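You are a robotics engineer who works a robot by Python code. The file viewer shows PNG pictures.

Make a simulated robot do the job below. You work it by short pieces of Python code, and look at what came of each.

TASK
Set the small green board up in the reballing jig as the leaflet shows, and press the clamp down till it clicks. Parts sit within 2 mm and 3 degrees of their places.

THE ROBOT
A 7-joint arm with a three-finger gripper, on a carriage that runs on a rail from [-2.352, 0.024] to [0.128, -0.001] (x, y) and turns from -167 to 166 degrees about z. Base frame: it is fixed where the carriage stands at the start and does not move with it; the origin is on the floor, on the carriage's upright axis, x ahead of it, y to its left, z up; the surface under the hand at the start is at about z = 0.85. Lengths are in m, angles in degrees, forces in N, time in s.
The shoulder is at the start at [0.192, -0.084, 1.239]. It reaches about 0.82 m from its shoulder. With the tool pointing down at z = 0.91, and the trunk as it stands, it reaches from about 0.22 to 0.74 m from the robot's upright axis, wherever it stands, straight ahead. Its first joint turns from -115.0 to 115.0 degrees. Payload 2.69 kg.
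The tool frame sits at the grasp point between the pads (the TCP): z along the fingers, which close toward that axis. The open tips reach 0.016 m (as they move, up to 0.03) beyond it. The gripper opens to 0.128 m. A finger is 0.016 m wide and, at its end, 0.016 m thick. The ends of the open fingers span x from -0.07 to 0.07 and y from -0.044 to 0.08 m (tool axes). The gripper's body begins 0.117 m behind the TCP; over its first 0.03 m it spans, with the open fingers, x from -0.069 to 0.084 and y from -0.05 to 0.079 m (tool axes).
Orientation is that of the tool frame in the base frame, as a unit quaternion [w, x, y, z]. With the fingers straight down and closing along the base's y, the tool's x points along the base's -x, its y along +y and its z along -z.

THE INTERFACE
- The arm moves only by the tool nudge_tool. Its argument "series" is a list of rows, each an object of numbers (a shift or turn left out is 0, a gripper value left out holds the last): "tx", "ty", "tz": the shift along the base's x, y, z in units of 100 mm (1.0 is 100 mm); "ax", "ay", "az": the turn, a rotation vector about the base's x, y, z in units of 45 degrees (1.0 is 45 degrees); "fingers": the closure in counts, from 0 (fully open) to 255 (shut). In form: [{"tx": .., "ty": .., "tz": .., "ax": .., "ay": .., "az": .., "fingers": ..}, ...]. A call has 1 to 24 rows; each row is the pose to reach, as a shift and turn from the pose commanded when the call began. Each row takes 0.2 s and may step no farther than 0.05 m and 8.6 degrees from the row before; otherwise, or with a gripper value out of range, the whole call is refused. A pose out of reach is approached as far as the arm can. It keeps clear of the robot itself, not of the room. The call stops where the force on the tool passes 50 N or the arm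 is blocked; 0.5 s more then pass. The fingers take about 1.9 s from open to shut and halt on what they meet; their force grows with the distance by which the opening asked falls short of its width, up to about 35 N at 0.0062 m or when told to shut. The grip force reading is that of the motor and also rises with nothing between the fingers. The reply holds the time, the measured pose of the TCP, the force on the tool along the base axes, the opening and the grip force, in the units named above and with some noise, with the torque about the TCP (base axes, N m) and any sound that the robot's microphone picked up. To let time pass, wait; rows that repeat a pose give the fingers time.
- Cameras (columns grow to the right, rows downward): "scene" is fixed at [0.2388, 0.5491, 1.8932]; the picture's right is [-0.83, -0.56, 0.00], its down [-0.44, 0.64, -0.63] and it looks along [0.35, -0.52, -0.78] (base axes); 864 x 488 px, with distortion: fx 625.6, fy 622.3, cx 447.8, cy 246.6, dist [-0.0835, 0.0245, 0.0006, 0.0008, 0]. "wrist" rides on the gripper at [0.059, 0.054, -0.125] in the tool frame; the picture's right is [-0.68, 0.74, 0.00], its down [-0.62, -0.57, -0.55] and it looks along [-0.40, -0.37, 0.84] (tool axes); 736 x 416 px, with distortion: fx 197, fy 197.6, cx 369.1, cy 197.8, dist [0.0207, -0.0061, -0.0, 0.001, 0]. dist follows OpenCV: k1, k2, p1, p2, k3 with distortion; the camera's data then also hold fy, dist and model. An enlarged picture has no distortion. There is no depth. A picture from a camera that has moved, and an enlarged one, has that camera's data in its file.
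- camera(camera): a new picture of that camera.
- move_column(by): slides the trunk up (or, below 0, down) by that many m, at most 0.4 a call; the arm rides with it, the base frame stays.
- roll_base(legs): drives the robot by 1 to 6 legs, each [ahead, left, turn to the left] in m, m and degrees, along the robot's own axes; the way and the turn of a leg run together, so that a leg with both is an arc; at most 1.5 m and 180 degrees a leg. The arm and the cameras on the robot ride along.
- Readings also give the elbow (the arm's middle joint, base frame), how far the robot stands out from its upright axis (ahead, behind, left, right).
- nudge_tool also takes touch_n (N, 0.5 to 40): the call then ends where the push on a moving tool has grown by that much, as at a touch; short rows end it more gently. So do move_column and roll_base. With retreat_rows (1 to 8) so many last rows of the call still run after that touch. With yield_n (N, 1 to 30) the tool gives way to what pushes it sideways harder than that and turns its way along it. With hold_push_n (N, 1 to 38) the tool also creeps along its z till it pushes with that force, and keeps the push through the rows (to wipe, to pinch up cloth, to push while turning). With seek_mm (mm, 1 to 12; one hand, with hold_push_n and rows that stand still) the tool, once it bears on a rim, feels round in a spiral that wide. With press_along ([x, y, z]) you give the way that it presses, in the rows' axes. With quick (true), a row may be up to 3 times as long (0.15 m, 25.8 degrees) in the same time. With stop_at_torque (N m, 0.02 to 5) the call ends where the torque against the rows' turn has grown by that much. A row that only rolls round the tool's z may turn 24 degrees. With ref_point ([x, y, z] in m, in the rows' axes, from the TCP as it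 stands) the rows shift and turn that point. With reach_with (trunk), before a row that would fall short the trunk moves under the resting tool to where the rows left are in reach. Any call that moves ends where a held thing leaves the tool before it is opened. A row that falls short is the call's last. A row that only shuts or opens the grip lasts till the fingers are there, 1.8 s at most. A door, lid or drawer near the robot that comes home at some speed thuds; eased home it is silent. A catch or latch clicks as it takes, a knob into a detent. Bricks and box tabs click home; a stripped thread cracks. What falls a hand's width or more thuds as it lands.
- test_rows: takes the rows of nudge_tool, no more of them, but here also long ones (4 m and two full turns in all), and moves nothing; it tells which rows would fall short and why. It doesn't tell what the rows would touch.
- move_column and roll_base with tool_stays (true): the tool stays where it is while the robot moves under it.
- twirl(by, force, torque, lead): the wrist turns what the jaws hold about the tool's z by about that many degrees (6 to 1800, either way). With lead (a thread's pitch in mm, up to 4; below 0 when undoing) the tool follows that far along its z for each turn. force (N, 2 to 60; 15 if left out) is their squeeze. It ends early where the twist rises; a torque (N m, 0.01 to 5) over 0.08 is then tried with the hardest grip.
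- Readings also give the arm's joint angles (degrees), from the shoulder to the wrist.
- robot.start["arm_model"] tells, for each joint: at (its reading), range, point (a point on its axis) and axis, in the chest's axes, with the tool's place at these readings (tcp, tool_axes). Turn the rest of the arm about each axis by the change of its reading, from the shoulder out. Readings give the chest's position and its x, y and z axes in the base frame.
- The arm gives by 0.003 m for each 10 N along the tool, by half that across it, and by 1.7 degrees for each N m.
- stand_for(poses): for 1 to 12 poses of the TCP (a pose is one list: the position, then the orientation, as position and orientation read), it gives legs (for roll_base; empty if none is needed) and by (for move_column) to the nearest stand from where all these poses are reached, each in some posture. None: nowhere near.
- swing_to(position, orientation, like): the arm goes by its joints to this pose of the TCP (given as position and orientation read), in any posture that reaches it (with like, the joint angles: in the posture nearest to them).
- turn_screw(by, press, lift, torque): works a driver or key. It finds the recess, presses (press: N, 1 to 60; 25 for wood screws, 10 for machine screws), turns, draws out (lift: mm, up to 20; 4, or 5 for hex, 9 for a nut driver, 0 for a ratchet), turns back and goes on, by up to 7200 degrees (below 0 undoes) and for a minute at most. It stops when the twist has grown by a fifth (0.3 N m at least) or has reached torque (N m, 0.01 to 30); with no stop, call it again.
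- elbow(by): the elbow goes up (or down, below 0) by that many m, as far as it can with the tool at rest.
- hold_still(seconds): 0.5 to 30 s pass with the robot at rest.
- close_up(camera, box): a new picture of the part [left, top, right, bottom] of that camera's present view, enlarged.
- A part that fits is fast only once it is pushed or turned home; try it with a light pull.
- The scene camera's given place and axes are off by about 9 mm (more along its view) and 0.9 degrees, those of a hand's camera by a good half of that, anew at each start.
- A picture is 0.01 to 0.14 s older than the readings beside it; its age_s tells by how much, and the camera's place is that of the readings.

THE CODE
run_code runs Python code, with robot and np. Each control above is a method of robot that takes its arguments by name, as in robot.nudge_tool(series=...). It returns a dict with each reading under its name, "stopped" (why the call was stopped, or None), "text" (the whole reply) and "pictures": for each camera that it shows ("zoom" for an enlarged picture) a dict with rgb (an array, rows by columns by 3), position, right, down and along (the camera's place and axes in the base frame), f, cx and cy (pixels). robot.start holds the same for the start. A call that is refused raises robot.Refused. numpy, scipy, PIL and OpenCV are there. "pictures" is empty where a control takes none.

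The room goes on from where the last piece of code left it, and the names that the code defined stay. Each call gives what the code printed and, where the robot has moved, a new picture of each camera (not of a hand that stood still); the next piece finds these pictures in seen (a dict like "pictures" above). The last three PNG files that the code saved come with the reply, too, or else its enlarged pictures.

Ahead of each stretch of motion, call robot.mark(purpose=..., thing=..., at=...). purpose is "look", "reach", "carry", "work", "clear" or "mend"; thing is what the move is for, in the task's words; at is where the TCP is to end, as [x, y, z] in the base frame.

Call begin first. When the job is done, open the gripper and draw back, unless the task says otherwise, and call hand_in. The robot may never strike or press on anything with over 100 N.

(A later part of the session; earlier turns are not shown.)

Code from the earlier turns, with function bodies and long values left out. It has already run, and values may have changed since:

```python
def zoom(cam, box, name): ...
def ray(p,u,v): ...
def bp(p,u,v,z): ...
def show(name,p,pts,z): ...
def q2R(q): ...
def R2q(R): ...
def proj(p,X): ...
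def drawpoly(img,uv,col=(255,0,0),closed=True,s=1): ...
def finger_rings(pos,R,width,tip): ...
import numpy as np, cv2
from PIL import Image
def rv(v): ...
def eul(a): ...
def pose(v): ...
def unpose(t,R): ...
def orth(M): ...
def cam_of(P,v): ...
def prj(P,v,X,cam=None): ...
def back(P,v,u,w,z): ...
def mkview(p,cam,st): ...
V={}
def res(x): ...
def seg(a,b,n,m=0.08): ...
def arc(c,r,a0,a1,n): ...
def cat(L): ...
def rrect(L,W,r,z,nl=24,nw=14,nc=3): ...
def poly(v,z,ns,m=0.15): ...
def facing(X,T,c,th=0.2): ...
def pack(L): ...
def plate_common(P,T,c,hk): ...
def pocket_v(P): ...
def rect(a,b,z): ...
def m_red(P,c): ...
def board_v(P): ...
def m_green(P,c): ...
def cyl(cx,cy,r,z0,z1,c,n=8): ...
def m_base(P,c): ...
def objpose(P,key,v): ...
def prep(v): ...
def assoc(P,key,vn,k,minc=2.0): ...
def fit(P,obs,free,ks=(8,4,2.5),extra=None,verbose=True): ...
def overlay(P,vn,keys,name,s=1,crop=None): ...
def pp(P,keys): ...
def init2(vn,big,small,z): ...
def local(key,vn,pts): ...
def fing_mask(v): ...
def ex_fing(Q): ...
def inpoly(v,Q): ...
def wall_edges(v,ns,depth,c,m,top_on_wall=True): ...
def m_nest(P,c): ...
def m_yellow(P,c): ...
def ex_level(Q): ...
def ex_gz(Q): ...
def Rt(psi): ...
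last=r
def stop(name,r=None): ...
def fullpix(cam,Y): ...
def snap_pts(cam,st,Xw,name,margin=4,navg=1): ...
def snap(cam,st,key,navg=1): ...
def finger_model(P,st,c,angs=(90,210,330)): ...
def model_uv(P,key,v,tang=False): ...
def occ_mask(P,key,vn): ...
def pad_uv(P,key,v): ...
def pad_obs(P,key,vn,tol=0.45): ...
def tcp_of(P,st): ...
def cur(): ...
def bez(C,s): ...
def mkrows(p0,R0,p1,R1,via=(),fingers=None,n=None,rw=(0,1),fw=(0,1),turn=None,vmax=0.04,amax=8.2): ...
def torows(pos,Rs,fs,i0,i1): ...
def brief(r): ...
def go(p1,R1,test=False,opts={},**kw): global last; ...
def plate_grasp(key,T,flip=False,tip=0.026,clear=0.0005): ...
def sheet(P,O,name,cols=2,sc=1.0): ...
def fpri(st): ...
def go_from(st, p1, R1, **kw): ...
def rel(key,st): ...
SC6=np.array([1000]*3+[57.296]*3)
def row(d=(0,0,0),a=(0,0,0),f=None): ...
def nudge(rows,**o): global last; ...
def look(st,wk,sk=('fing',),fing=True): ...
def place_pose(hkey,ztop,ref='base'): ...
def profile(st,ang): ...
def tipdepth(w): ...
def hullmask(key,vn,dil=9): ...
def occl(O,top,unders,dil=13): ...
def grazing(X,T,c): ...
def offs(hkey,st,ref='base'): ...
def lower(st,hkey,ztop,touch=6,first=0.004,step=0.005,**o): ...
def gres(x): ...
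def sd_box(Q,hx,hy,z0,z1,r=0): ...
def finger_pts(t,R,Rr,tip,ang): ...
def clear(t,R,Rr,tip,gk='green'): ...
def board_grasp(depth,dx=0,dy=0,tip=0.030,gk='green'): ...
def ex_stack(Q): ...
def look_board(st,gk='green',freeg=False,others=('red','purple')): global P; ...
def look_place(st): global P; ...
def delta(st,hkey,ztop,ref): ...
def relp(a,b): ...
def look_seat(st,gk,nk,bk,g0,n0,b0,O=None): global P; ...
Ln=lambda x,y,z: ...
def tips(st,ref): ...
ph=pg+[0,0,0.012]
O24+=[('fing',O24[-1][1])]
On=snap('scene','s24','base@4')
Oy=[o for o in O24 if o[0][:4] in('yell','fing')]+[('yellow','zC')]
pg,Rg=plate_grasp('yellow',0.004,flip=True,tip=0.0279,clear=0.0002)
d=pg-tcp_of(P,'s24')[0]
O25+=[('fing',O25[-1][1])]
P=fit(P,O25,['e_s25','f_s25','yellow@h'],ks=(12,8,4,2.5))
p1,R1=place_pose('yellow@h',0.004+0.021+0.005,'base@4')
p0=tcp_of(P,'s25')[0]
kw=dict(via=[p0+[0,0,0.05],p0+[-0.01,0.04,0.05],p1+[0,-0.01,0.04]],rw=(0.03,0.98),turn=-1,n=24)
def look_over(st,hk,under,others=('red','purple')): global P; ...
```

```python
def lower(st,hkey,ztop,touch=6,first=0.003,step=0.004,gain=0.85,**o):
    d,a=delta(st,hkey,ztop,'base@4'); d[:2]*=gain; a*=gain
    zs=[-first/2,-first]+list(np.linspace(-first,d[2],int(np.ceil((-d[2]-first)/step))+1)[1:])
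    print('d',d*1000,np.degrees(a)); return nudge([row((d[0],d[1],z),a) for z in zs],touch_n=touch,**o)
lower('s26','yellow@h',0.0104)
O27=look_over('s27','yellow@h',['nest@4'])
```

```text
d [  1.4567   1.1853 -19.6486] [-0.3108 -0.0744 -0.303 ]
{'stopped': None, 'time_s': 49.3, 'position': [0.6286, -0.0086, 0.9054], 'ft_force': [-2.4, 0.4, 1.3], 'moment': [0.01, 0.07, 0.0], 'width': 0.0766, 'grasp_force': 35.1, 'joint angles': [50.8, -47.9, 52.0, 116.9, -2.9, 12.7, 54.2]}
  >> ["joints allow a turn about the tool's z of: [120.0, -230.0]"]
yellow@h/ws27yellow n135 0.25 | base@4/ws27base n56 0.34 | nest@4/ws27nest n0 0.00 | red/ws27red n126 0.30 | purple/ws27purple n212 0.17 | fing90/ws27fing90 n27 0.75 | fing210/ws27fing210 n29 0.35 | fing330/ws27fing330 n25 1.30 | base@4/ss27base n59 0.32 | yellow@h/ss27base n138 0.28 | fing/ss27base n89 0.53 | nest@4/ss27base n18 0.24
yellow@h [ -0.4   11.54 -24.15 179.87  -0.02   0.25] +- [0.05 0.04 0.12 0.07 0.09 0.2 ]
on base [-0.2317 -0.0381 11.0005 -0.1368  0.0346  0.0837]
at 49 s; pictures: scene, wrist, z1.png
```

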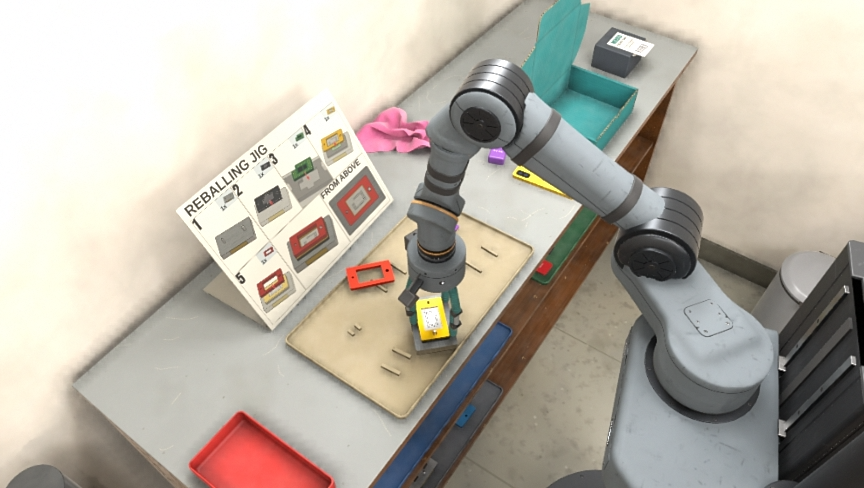

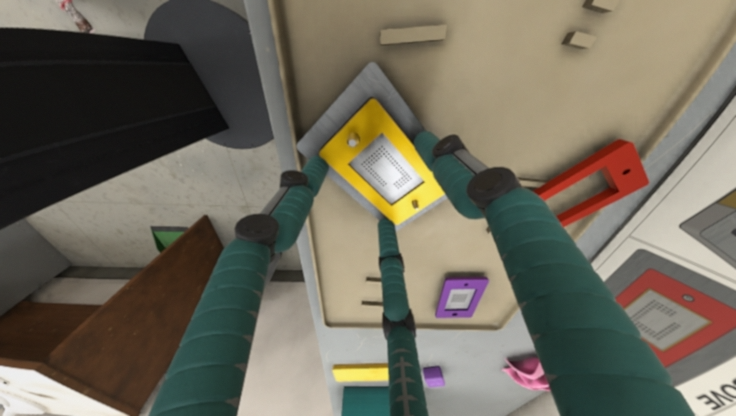

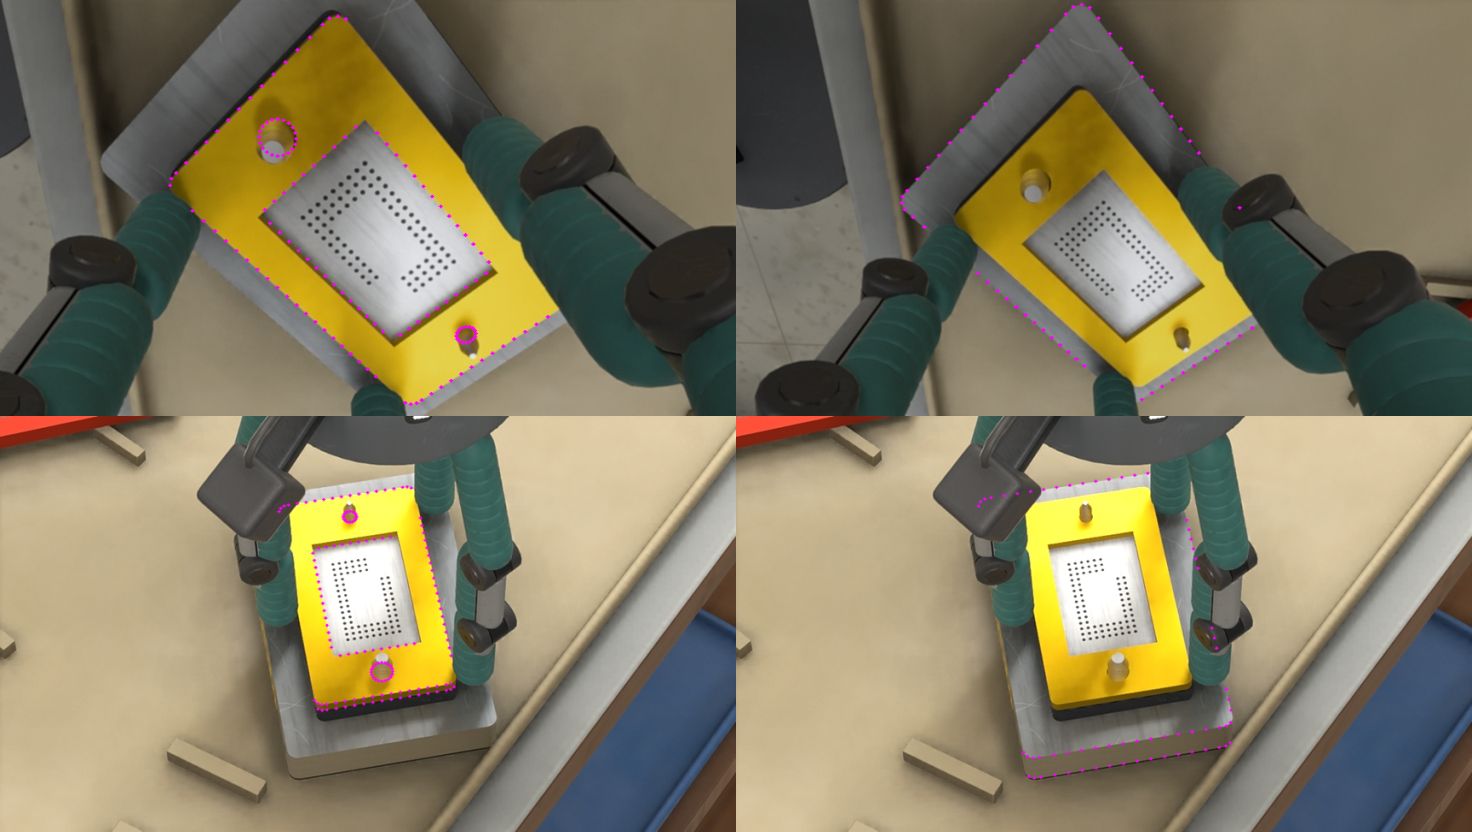

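```python
p0=tcp_of(P,'s27')[0]
pg,Rg=plate_grasp('red',0.008,flip=True,tip=0.0279,clear=0.0012); ph=pg+[0,0,0.015]
kw=dict(via=[p0+[0,0,0.045],p0+[0.02,0,0.06],ph+[-0.01,0,0.06]],rw=(0.2,0.95),fingers=72,fw=(0,0.2),vmax=0.036)
go(ph,Rg,test=True,**kw)
robot.mark(purpose='clear',thing='yellow stencil',at=[float(x) for x in p0+[0,0,0.04]])
nudge([row(f=72)])
robot.mark(purpose='reach',thing='red clamp',at=[float(x) for x in pg])
go_from('s27',ph,Rg,**kw)
O28=look('s28',['red','purple','base@4'],sk=('red',)); O28+=[('fing',O28[-1][1])]
P['yellow@2']=P['base@4']+[0,0,0.011,0,0,0]; occl(O28,'yellow@2',['base@4'])
P=fit(P,O28,['e_s28','f_s28'],ks=(12,8,4,2.5)); pp(P,['e_s28','f_s28']); print(pg,tcp_of(P,'s28')[0], rel('red','s28')*SC6)
On=snap('scene','s28','base@4'); P=fit(P,[('yellow@2',On[0][1])]+[('yellow@2',v) for k,v in O28 if k=='base@4'],['yellow@2'],ks=(4,2.5)); print(relp('yellow@2','base@4'))
sheet(P,[O28[0],O28[-2]],'z1.png'); Image.fromarray(V[On[0][1]]['rgb']).save('z2.png')
```

```text
18 every row is in reach
{'stopped': None, 'time_s': 50.0, 'position': [0.6307, -0.0088, 0.9043], 'ft_force': [0.7, -0.8, -0.2], 'moment': [-0.01, 0.03, 0.0], 'width': 0.0924, 'grasp_force': 0.0, 'joint angles': [50.8, -47.8, 52.2, 116.6, -2.9, 12.8, 54.0]}
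  >> ['mean force: [-0.62, 0.07, 0.72]', "joints allow a turn about the tool's z of: [120.0, -230.0]"]
{'stopped': None, 'time_s': 54.0, 'position': [0.8177, -0.0322, 0.9055], 'ft_force': [-1.1, -0.5, -0.3], 'moment': [-0.02, -0.01, 0.02], 'width': 0.0924, 'grasp_force': 0.0, 'joint angles': [37.9, -24.2, 72.2, 58.8, -13.9, 55.4, -63.4]}
  >> ["joints allow a turn about the tool's z of: [240.0, -110.0]"]
rows 18 err mm [-0.83 -0.62 -0.65] deg [ 0.14 -0.01 -0.27]
red/ws28red n148 0.23 | purple/ws28purple n156 0.17 | fing90/ws28fing90 n28 0.84 | fing210/ws28fing210 n30 0.46 | fing330/ws28fing330 n29 0.62 | red/ss28red n164 0.67 | fing/ss28red n90 0.36
e_s28 [-0.6  -0.17  0.34  0.02  0.01  0.04] +- [0.05 0.03 0.06 0.02 0.05 0.01]
f_s28 [54.1  25.54] +- [0.02 0.05]
[ 0.8169 -0.0333  0.8909] [ 0.8171 -0.0325  0.9056] [  -1.1736   11.3886  -35.7501 -179.7024   -0.0158    0.0815]
yellow@2/ss28base n149 0.21
[ 1.6686 -0.5787 13.8019 -0.0528 -0.3011 -0.0386]
at 54 s; pictures: scene, wrist, z1.png, z2.png
```

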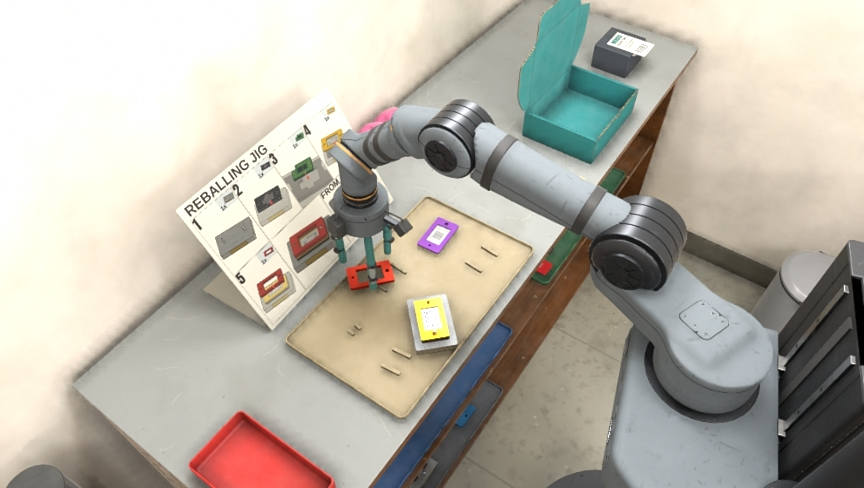

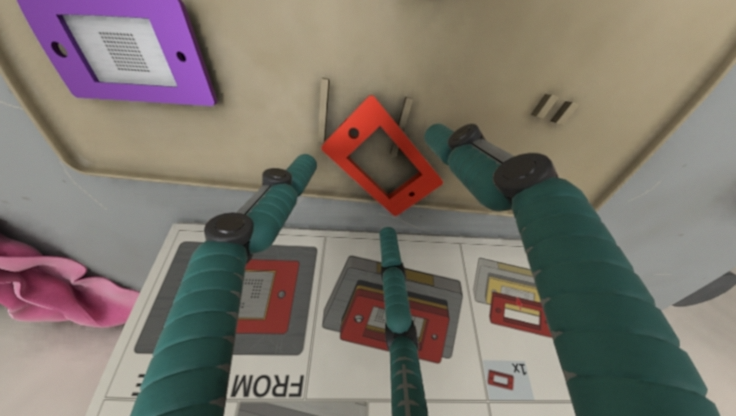

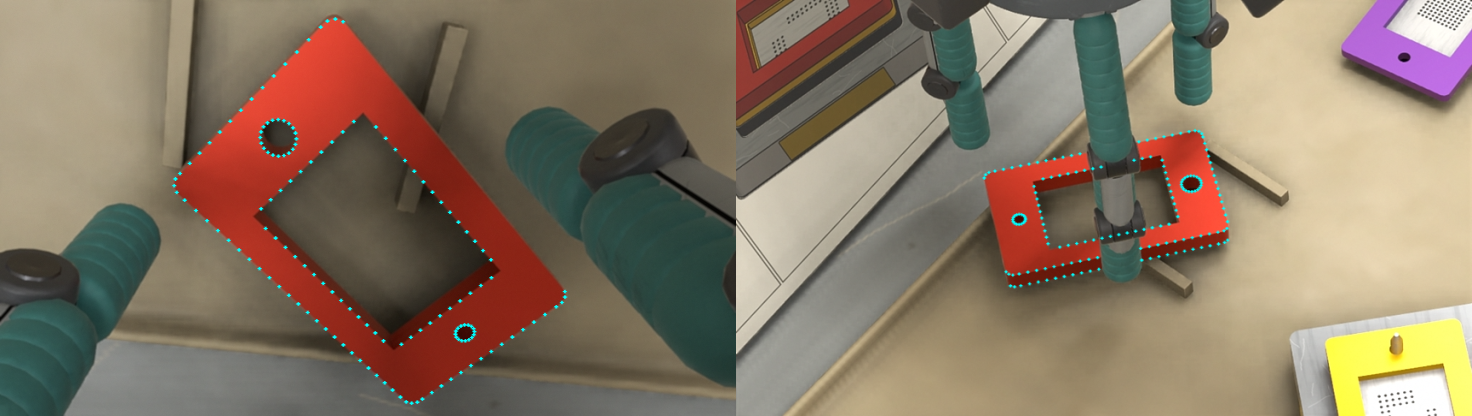

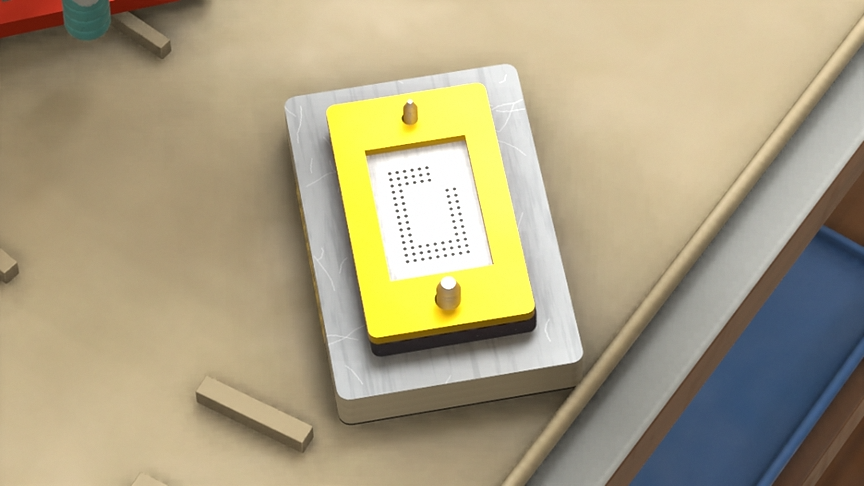

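```python
P=fit(P,[('yellow@2',On[0][1])],['yellow@2'],ks=(3,2.5),extra=[lambda Q:np.array([(Q['yellow@2'][2]-Q['base@4'][2]-0.011)/0.0005]*20)]); print(relp('yellow@2','base@4'))
d=pg-tcp_of(P,'s28')[0]; print(d*1000)
nudge([row(d*0.3,f=72),row(d*0.75,f=78),row(d,f=85),row(d,f=93),row(d,f=100),row(d,f=125),row(d,f=125)])
P['red@h']=np.array([0,0.0116,-0.0211,np.pi,0,0])
O29=look('s29',['red@h','purple'],sk=('red@h',)); O29+=[('fing',O29[-1][1])]
P=fit(P,O29,['e_s29','f_s29','red@h'],ks=(12,8,4,2.5)); pp(P,['f_s29','red@h'])
sheet(P,[O29[0],O29[-2]],'z1.png')
```

```text
yellow@2/ss28base n149 0.28
[-0.1558 -0.2818 11.0059 -0.0306 -0.0465  0.0042]
[ -0.135   -0.8442 -14.6525]
{'stopped': None, 'time_s': 56.2, 'position': [0.8173, -0.033, 0.8919], 'ft_force': [-0.4, 0.6, 1.3], 'moment': [0.01, 0.04, -0.03], 'width': 0.0768, 'grasp_force': 34.9, 'joint angles': [37.8, -24.0, 74.1, 58.3, -13.6, 53.6, -63.0]}
  >> ['mean force: [-0.06, 0.14, 0.38]', "joints allow a turn about the tool's z of: [240.0, -110.0]"]
red@h/ws29red n135 0.20 | purple/ws29purple n149 0.21 | fing90/ws29fing90 n29 1.01 | fing210/ws29fing210 n22 0.38 | fing330/ws29fing330 n22 1.13 | red@h/ss29red n156 0.12 | fing/ss29red n85 0.37
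f_s29 [45.87 28.01] +- [0.02 0.07]
red@h [  0.24  11.45 -22.02 180.03   0.16  -0.15] +- [0.03 0.05 0.1  0.08 0.12 0.15]
at 56 s; pictures: scene, wrist, z1.png
```

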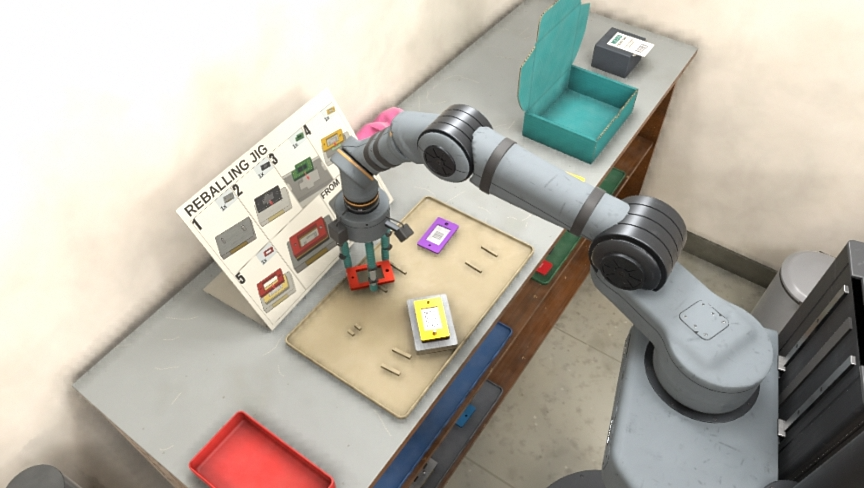

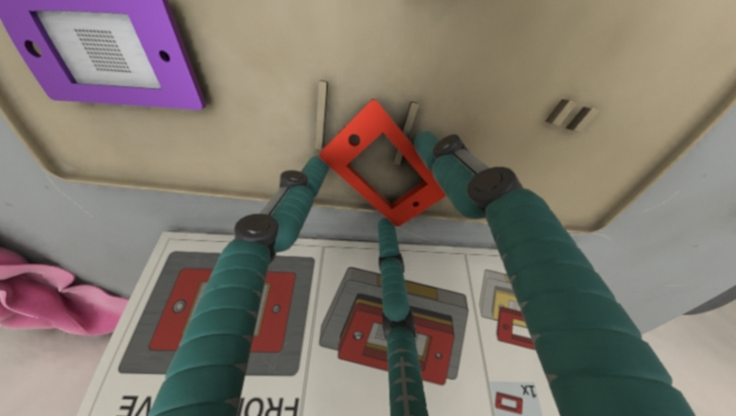

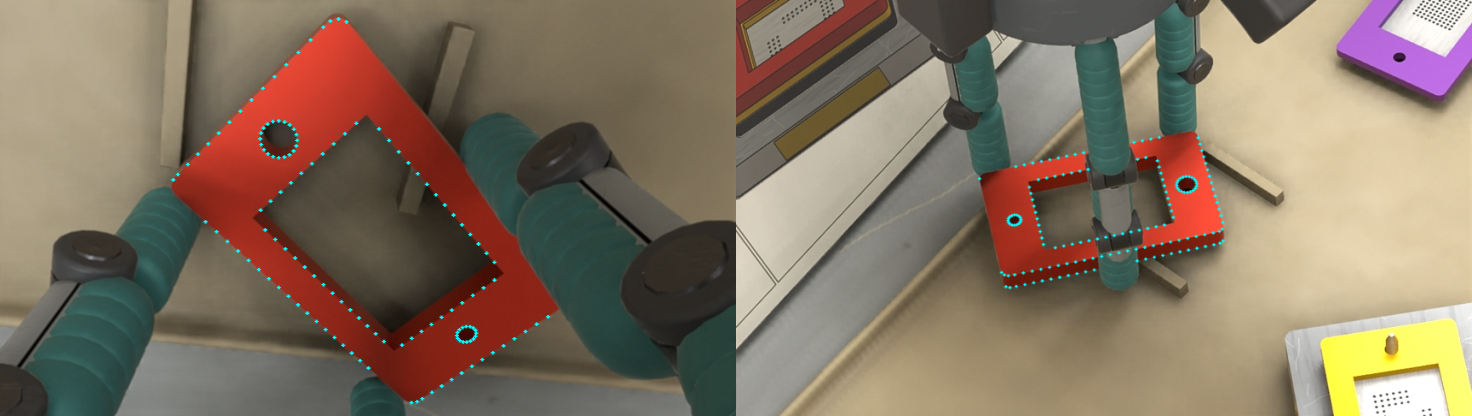

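```python
p1,R1=place_pose('red@h',0.008+0.021+0.005,'base@4'); p0=tcp_of(P,'s29')[0]
kw=dict(via=[p0+[0,0,0.05],p0+[-0.04,0,0.05],p1+[0.01,0,0.04]],rw=(0.06,0.95),vmax=0.03)
robot.mark(purpose='carry',thing='red clamp',at=[float(x) for x in place_pose('red@h',0.019,'base@4')[0]])
go_from('s29',p1,R1,**kw)
if not last['stopped']: O30=look_over('s30','red@h',['yellow@2'],others=('purple',))
```

```text
{'stopped': None, 'time_s': 59.7, 'position': [0.6295, -0.0082, 0.9271], 'ft_force': [0.4, -0.9, -0.6], 'moment': [-0.03, 0.03, 0.0], 'width': 0.0768, 'grasp_force': 34.3, 'joint angles': [52.3, -50.1, 48.6, 117.2, -4.4, 16.6, 54.3]}
  >> ["joints allow a turn about the tool's z of: [120.0, -220.0]"]
rows 15 err mm [-1.73  0.3   0.41] deg [-0.04 -0.08 -0.07]
red@h/ws30red n135 0.23 | base@4/ws30base n36 0.31 | yellow@2/ws30yellow n4 0.15 | purple/ws30purple n212 0.14 | fing90/ws30fing90 n28 1.04 | fing210/ws30fing210 n28 0.38 | fing330/ws30fing330 n25 1.02 | base@4/ss30base n52 0.23 | red@h/ss30base n153 0.17 | fing/ss30base n90 0.40 | yellow@2/ss30base n44 0.28
red@h [  0.19  11.53 -21.86 179.99  -0.05  -0.18] +- [0.05 0.04 0.11 0.06 0.09 0.2 ]
on base [ 0.4313  0.6541 34.2399  0.0307 -0.064  -0.0071]
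at 60 s; pictures: scene, wrist, z1.png
```

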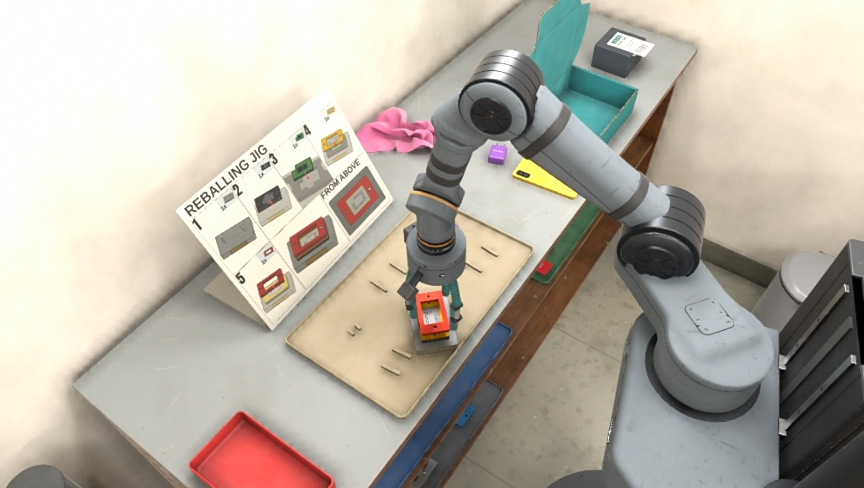

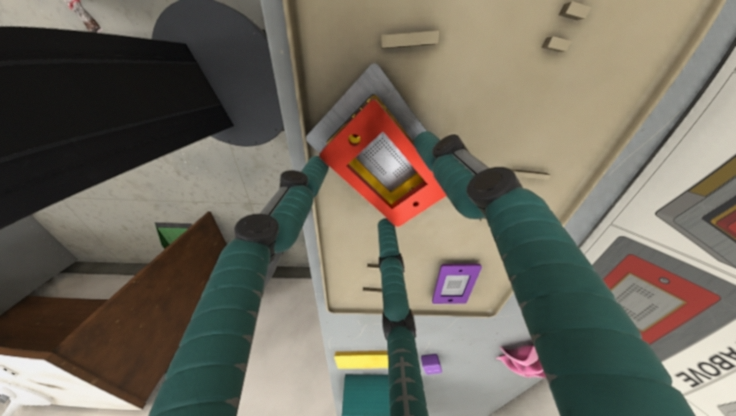

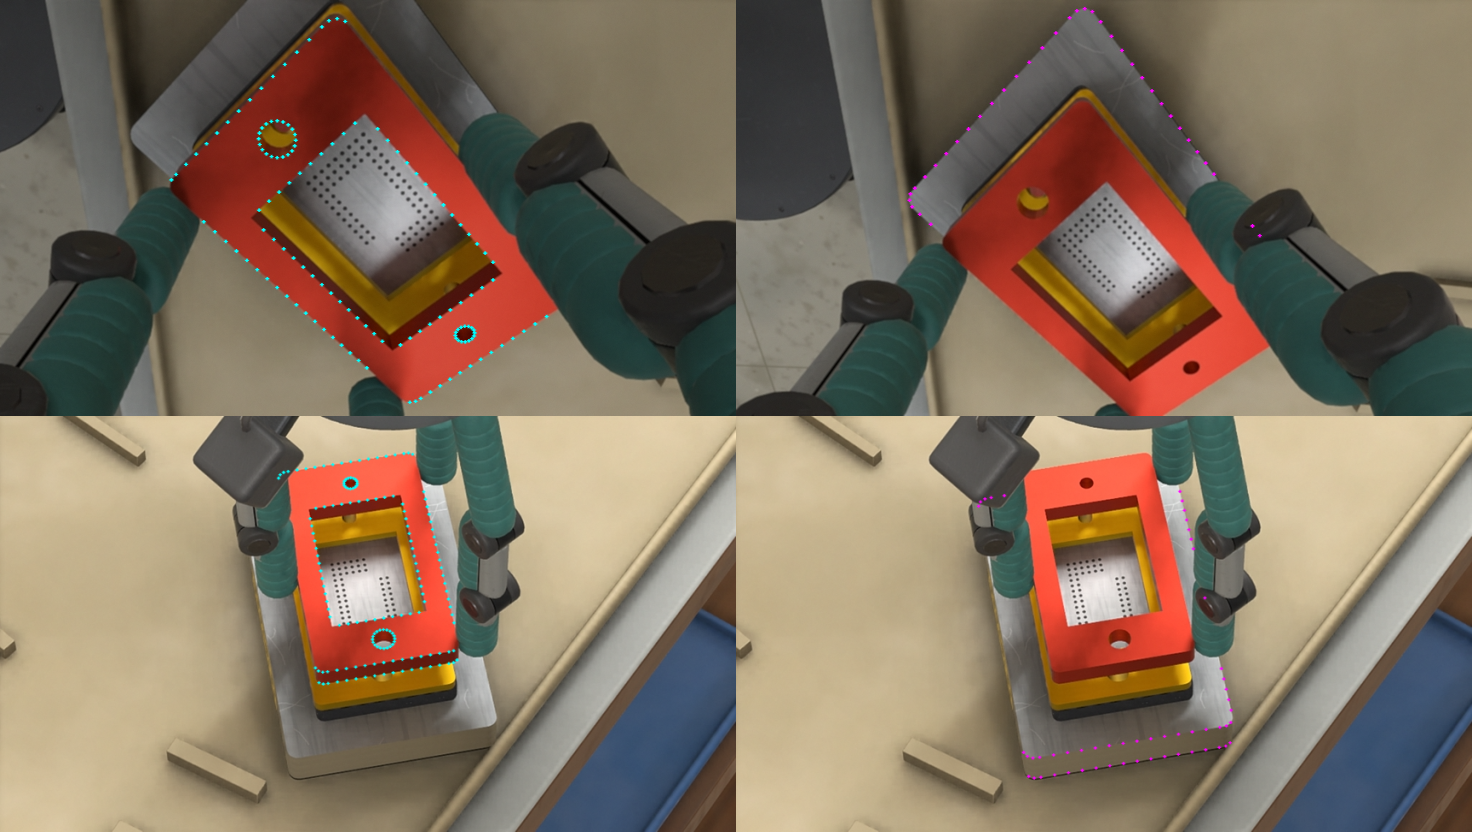

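```python
lower('s30','red@h',0.0184,gain=0.7)
O31=look_over('s31','red@h',['yellow@2'],others=('purple',))
```

```text
d [  0.5251   0.1227 -15.8387] [-0.0354 -0.0279 -0.0215]
{'stopped': "stopped in row 6: the force on the tool changed by as much as was asked; the commanded pose now lies on the row's line, as far along as the tool got", 'time_s': 61.7, 'position': [0.6296, -0.0079, 0.9119], 'ft_force': [-1.5, 2.6, 0.3], 'moment': [0.06, 0.0, 0.05], 'width': 0.0768, 'grasp_force': 34.6, 'joint angles': [52.3, -49.9, 51.5, 116.2, -3.4, 14.4, 54.2]}
  >> ["joints allow a turn about the tool's z of: [120.0, -230.0]", 'heard: snap', "stopped in row 6: the force on the tool changed by as much as was asked; the commanded pose now lies on the row's line, as far along as the tool got"]
red@h/ws31red n135 0.22 | base@4/ws31base n48 0.24 | yellow@2/ws31yellow n0 0.00 | purple/ws31purple n212 0.15 | fing90/ws31fing90 n28 1.18 | fing210/ws31fing210 n27 0.32 | fing330/ws31fing330 n25 1.21 | base@4/ss31base n48 0.38 | red@h/ss31base n153 0.17 | fing/ss31base n90 0.38 | yellow@2/ss31base n18 0.93
red@h [  0.17  11.56 -21.84 180.02  -0.05  -0.16] +- [0.05 0.04 0.11 0.06 0.09 0.2 ]
on base [-0.0087 -0.0245 19.3235  0.076  -0.1268 -0.0706]
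at 62 s; pictures: scene, wrist, z1.png
```

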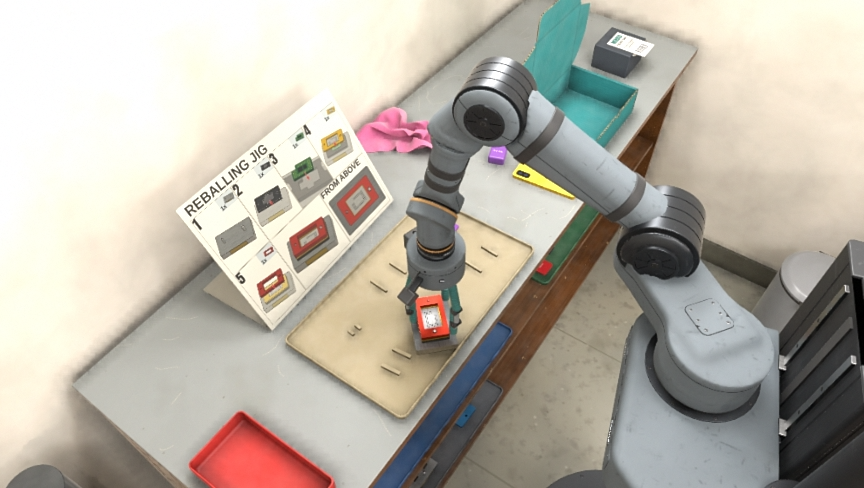

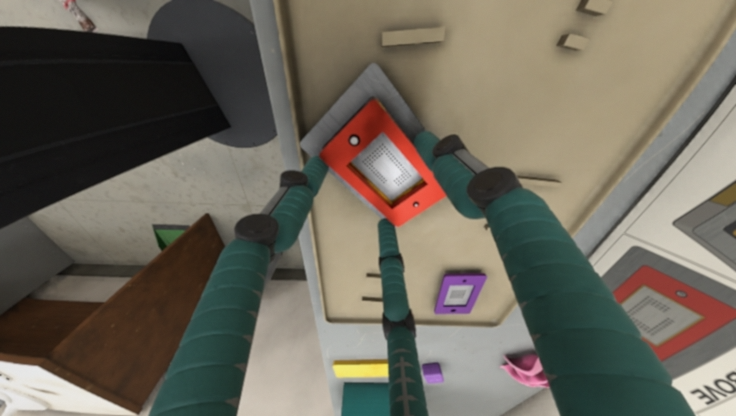

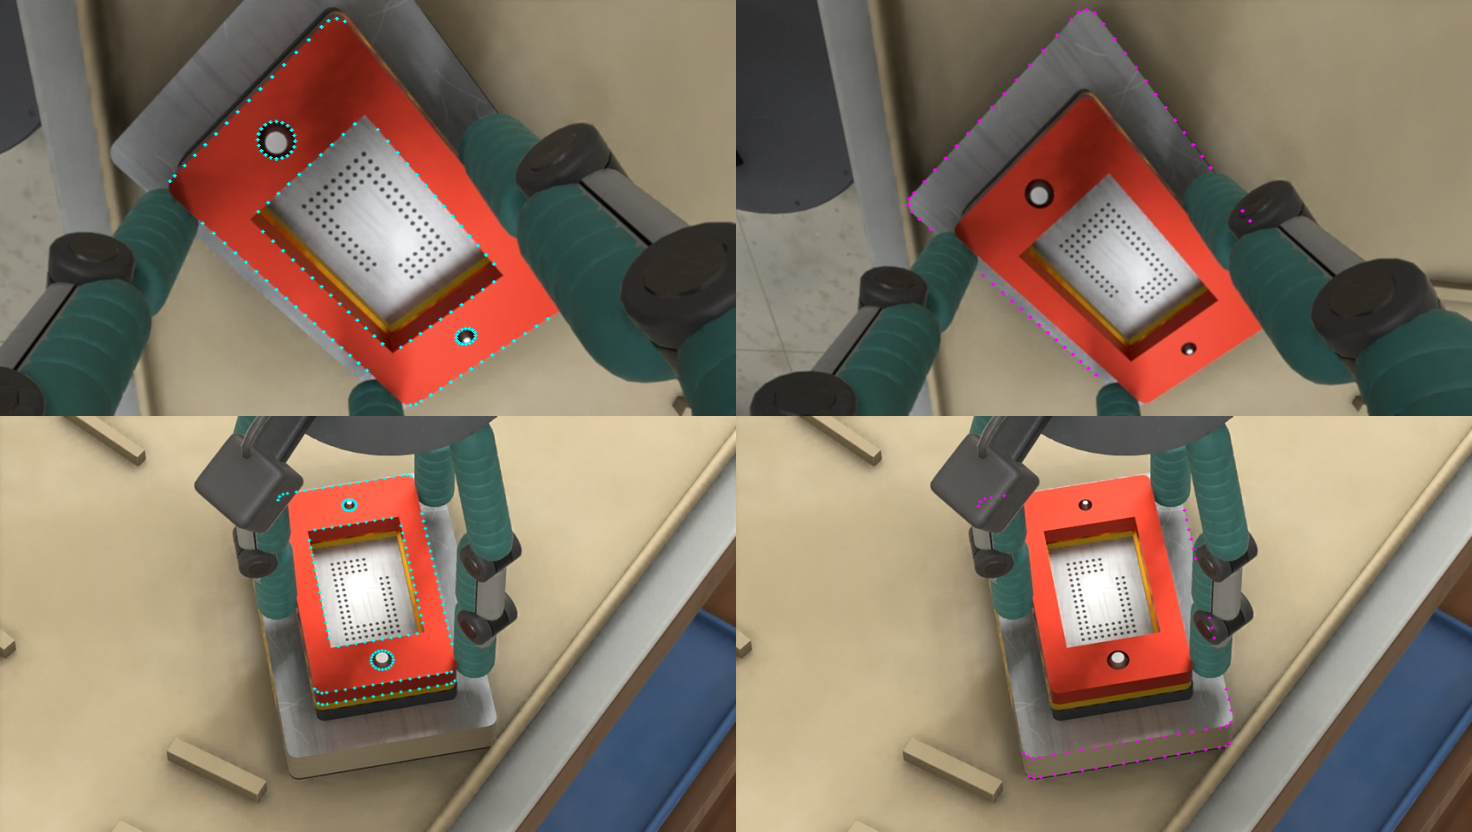

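```python
pz=tcp_of(P,'s31')[0]
robot.mark(purpose='work',thing='red clamp',at=[float(x) for x in pz+[0,0,-0.0005]])
nudge([row((0,0,-z)) for z in (0.001,0.002,0.003,0.003,0.003)])
O32=look_over('s32','red@h',['yellow@2'],others=('purple',)); print(pz,tcp_of(P,'s32')[0])
```

```text
{'stopped': None, 'time_s': 62.8, 'position': [0.6296, -0.0079, 0.9119], 'ft_force': [-1.8, 2.8, 7.8], 'moment': [0.02, 0.03, 0.25], 'width': 0.0768, 'grasp_force': 34.7, 'joint angles': [52.3, -49.8, 51.6, 116.1, -3.3, 14.4, 54.1]}
  >> ['mean force: [-1.84, 1.07, 8.92]', "joints allow a turn about the tool's z of: [120.0, -230.0]"]
red@h/ws32red n135 0.21 | base@4/ws32base n48 0.24 | yellow@2/ws32yellow n0 0.00 | purple/ws32purple n212 0.13 | fing90/ws32fing90 n28 1.21 | fing210/ws32fing210 n27 0.35 | fing330/ws32fing330 n25 1.11 | base@4/ss32base n48 0.44 | red@h/ss32base n152 0.16 | fing/ss32base n90 0.37 | yellow@2/ss32base n18 1.10
red@h [  0.17  11.56 -21.82 180.02  -0.06  -0.15] +- [0.05 0.04 0.11 0.06 0.09 0.21]
on base [-0.0134 -0.0217 19.3456  0.0375 -0.1317 -0.0857]
[ 0.629  -0.0079  0.911 ] [ 0.629  -0.0079  0.911 ]
at 63 s; pictures: scene, wrist, z1.png
```

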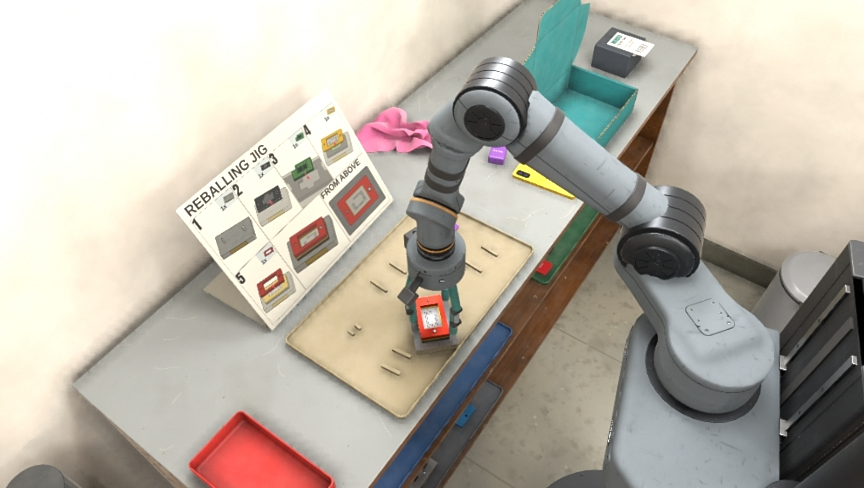

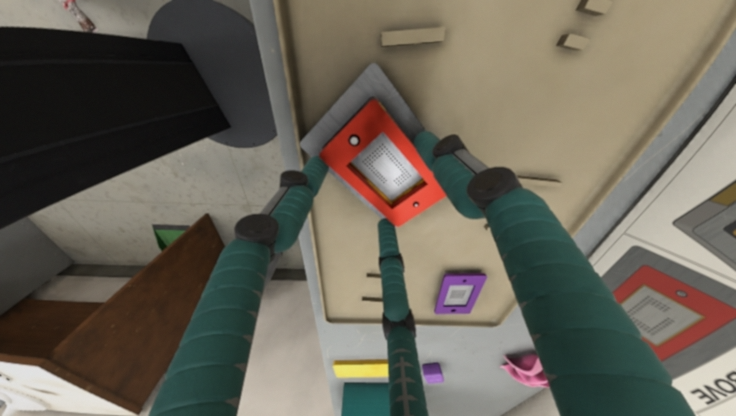

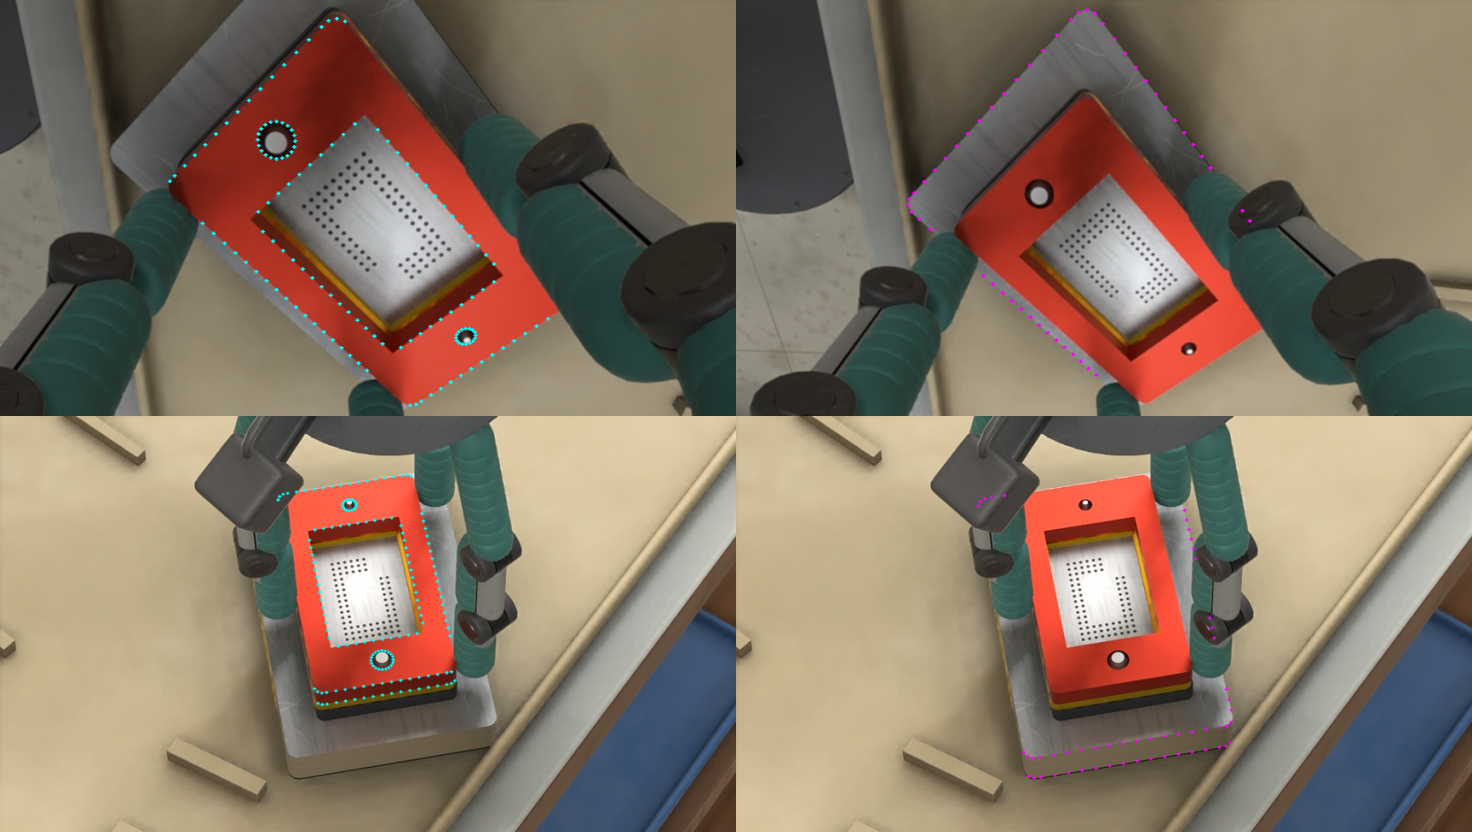

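```python
robot.mark(purpose='work',thing='red clamp',at=[float(x) for x in pz])
nudge([row((0,0,z)) for z in (0.002,0.0035,0.0042,0.0042,0.0042)])
O33=look_over('s33','red@h',['yellow@2'],others=('purple',)); print(pz,tcp_of(P,'s33')[0])
```

```text
{'stopped': None, 'time_s': 63.9, 'position': [0.6297, -0.008, 0.9119], 'ft_force': [-3.9, 1.4, -5.5], 'moment': [0.04, -0.08, 0.26], 'width': 0.0768, 'grasp_force': 34.8, 'joint angles': [52.2, -49.8, 51.4, 116.3, -3.4, 14.3, 54.3]}
  >> ['mean force: [-2.94, 1.61, -5.3]', "joints allow a turn about the tool's z of: [120.0, -220.0]"]
red@h/ws33red n135 0.22 | base@4/ws33base n48 0.32 | yellow@2/ws33yellow n0 0.00 | purple/ws33purple n212 0.13 | fing90/ws33fing90 n28 1.09 | fing210/ws33fing210 n27 0.34 | fing330/ws33fing330 n25 1.06 | base@4/ss33base n50 0.78 | red@h/ss33base n153 0.19 | fing/ss33base n90 0.39 | yellow@2/ss33base n18 1.34
red@h [  0.16  11.56 -21.8  180.02  -0.07  -0.17] +- [0.05 0.04 0.11 0.06 0.09 0.2 ]
on base [-0.0263 -0.0458 19.4356  0.0134 -0.1682 -0.0581]
[ 0.629  -0.0079  0.911 ] [ 0.6291 -0.0079  0.9111]
at 64 s; pictures: scene, wrist, z1.png
```

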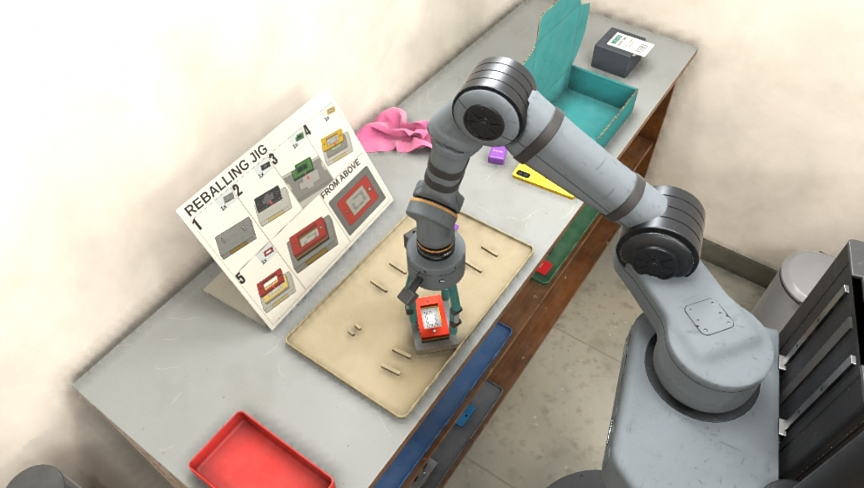

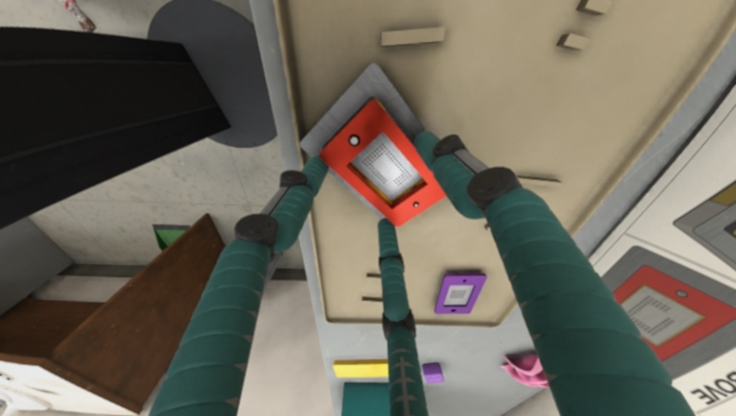

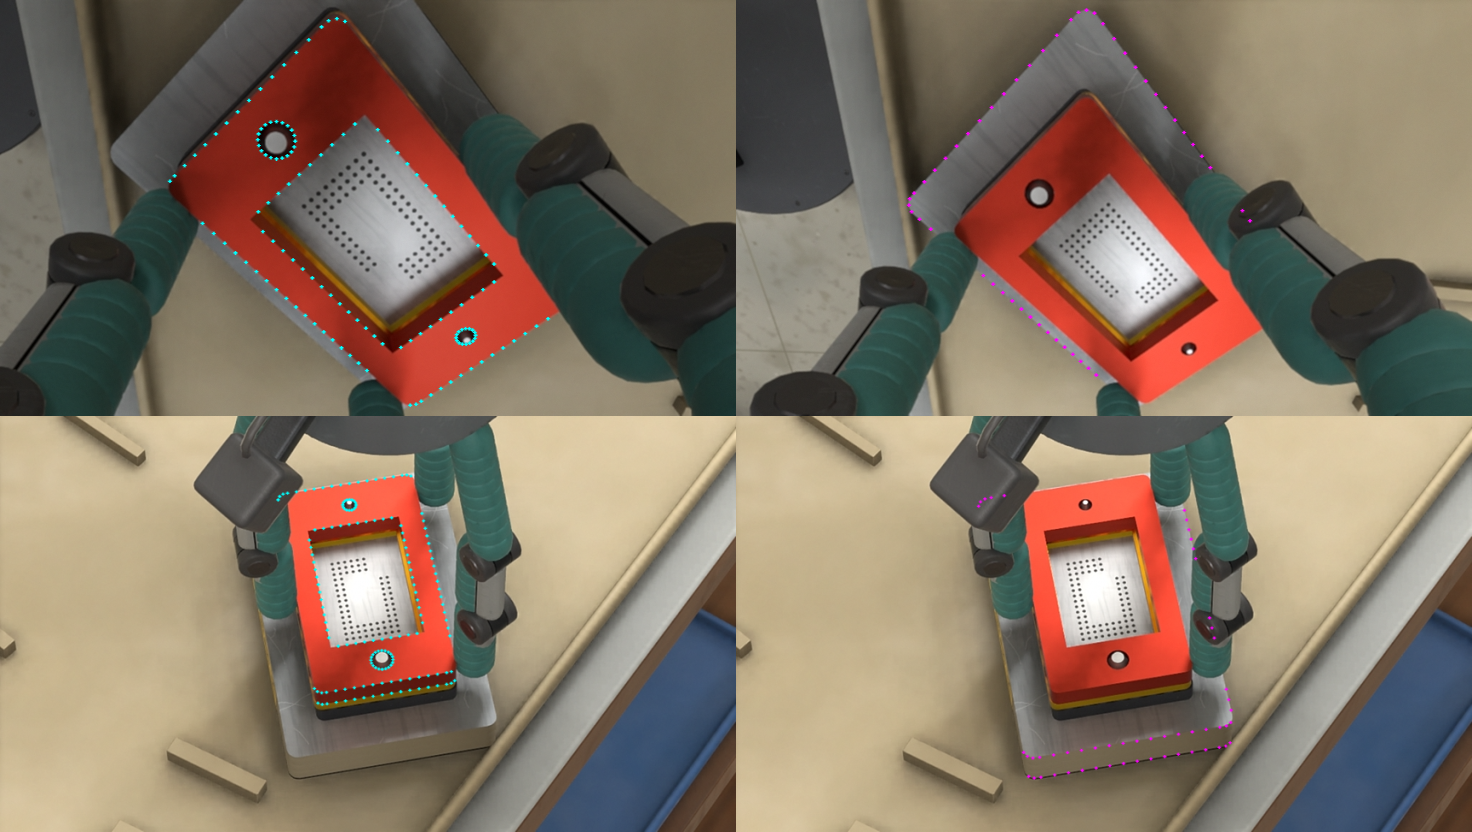

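```python
pe,Re=tcp_of(P,'s33'); pf=pe+[0,-0.02,0.14]
robot.mark(purpose='clear',thing='red clamp',at=[float(x) for x in pf])
nudge([row((-0.0004,0.0002,-0.0016)),row((-0.0004,0.0002,-0.0016),f=70)])
if last['width']>0.086:
    go_from('s33',pf,Re,via=[pe+[0,0,0.07]],fingers=0,fw=(0,0.7),vmax=0.03)
    P['red@2']=P['base@4']+[0,0,0.0193,0,0,0]; P['base@5']=P['base@4'].copy()
    O34=look('s34',['red@2','base@5','purple'],sk=('base@5','purple'),fing=False); O34+=[('red@2','ss34base')]
    occl(O34,'red@2',['base@5'])
    P=fit(P,O34,['e_s34'],ks=(10,5),verbose=False); P=fit(P,O34,['e_s34','red@2','base@5'],ks=(3,2.5))
    print('clamp on base',relp('red@2','base@5'),'base moved',relp('base@5','base'))
    Image.fromarray(V['ss34base']['rgb']).save('z1.png'); Image.fromarray(V['ws34base']['rgb']).save('z2.png')
```

```text
{'stopped': None, 'time_s': 64.8, 'position': [0.6301, -0.0082, 0.912], 'ft_force': [-0.3, -0.4, 0.4], 'moment': [0.0, -0.07, 0.01], 'width': 0.0922, 'grasp_force': 0.0, 'joint angles': [52.2, -49.7, 51.4, 116.2, -3.5, 14.4, 54.8]}
  >> ["joints allow a turn about the tool's z of: [120.0, -230.0]"]
{'stopped': None, 'time_s': 66.7, 'position': [0.6294, -0.0282, 1.0498], 'ft_force': [-0.1, -0.5, 0.2], 'moment': [-0.01, 0.0, -0.02], 'width': 0.1282, 'grasp_force': 0.1, 'joint angles': [51.2, -45.1, 27.0, 117.9, -10.8, 40.8, 44.5]}
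  >> ["joints allow a turn about the tool's z of: [130.0, -210.0]"]
rows 7 err mm [-0.51 -0.9  -3.31] deg [-0.14 -0.01  0.05]
red@2/ws34red n171 0.18 | base@5/ws34base n88 0.12 | purple/ws34purple n191 0.14 | base@5/ss34base n69 0.12 | purple/ss34purple n140 0.12 | red@2/ss34base n165 0.22
clamp on base [-0.0208 -0.0804 19.1532  0.0714 -0.1155  0.0016] base moved [-0.4411  0.0056 -0.5848 -0.0421 -0.0208 -0.0149]
at 67 s; pictures: scene, wrist, z1.png, z2.png
```

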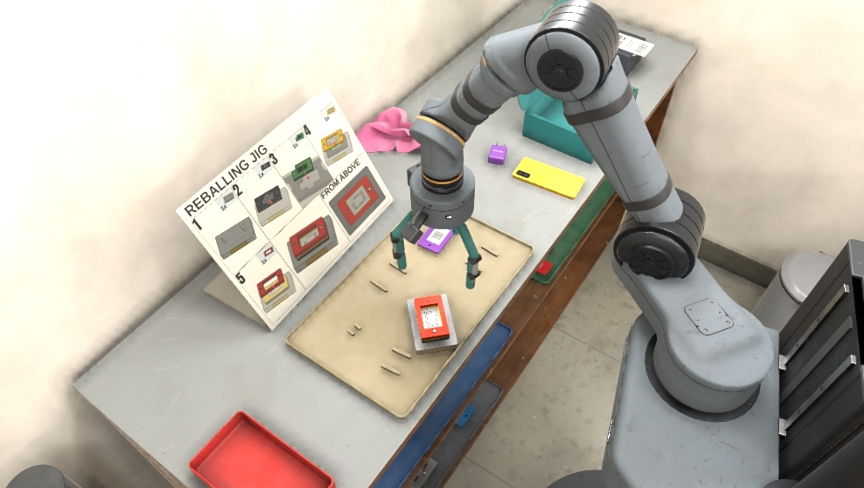

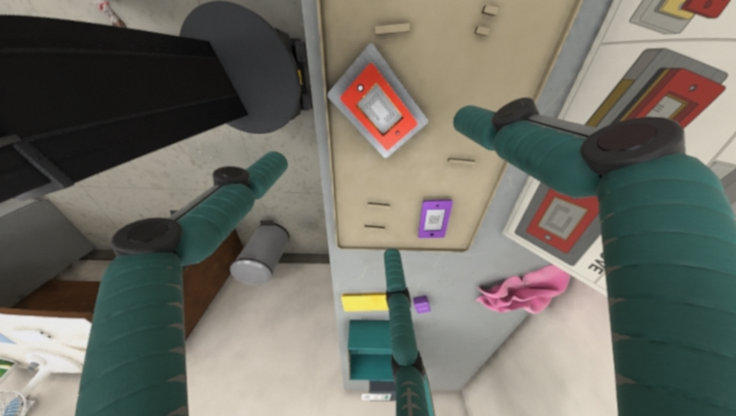

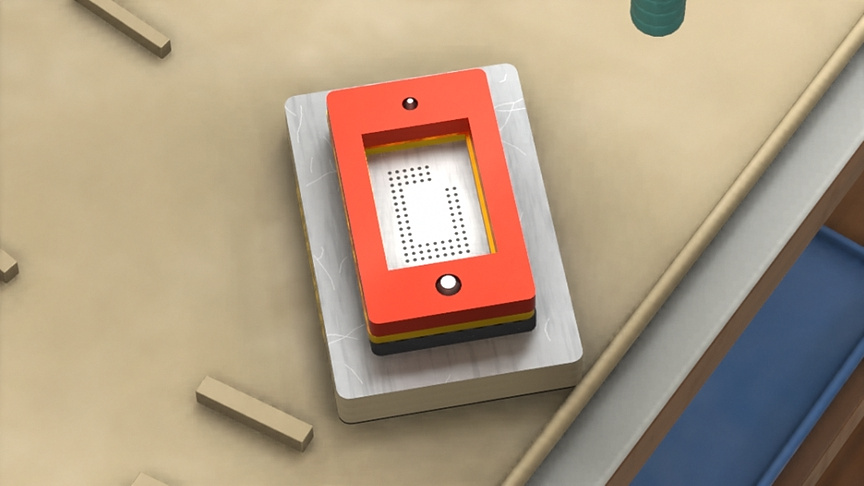

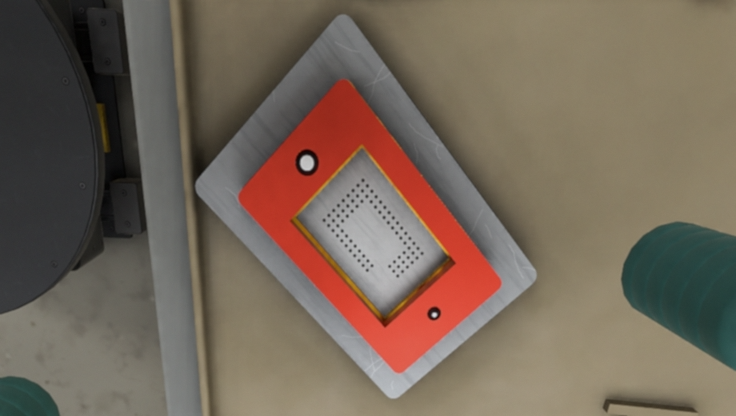

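Request:
hand_in()

```text
Handed in.
```

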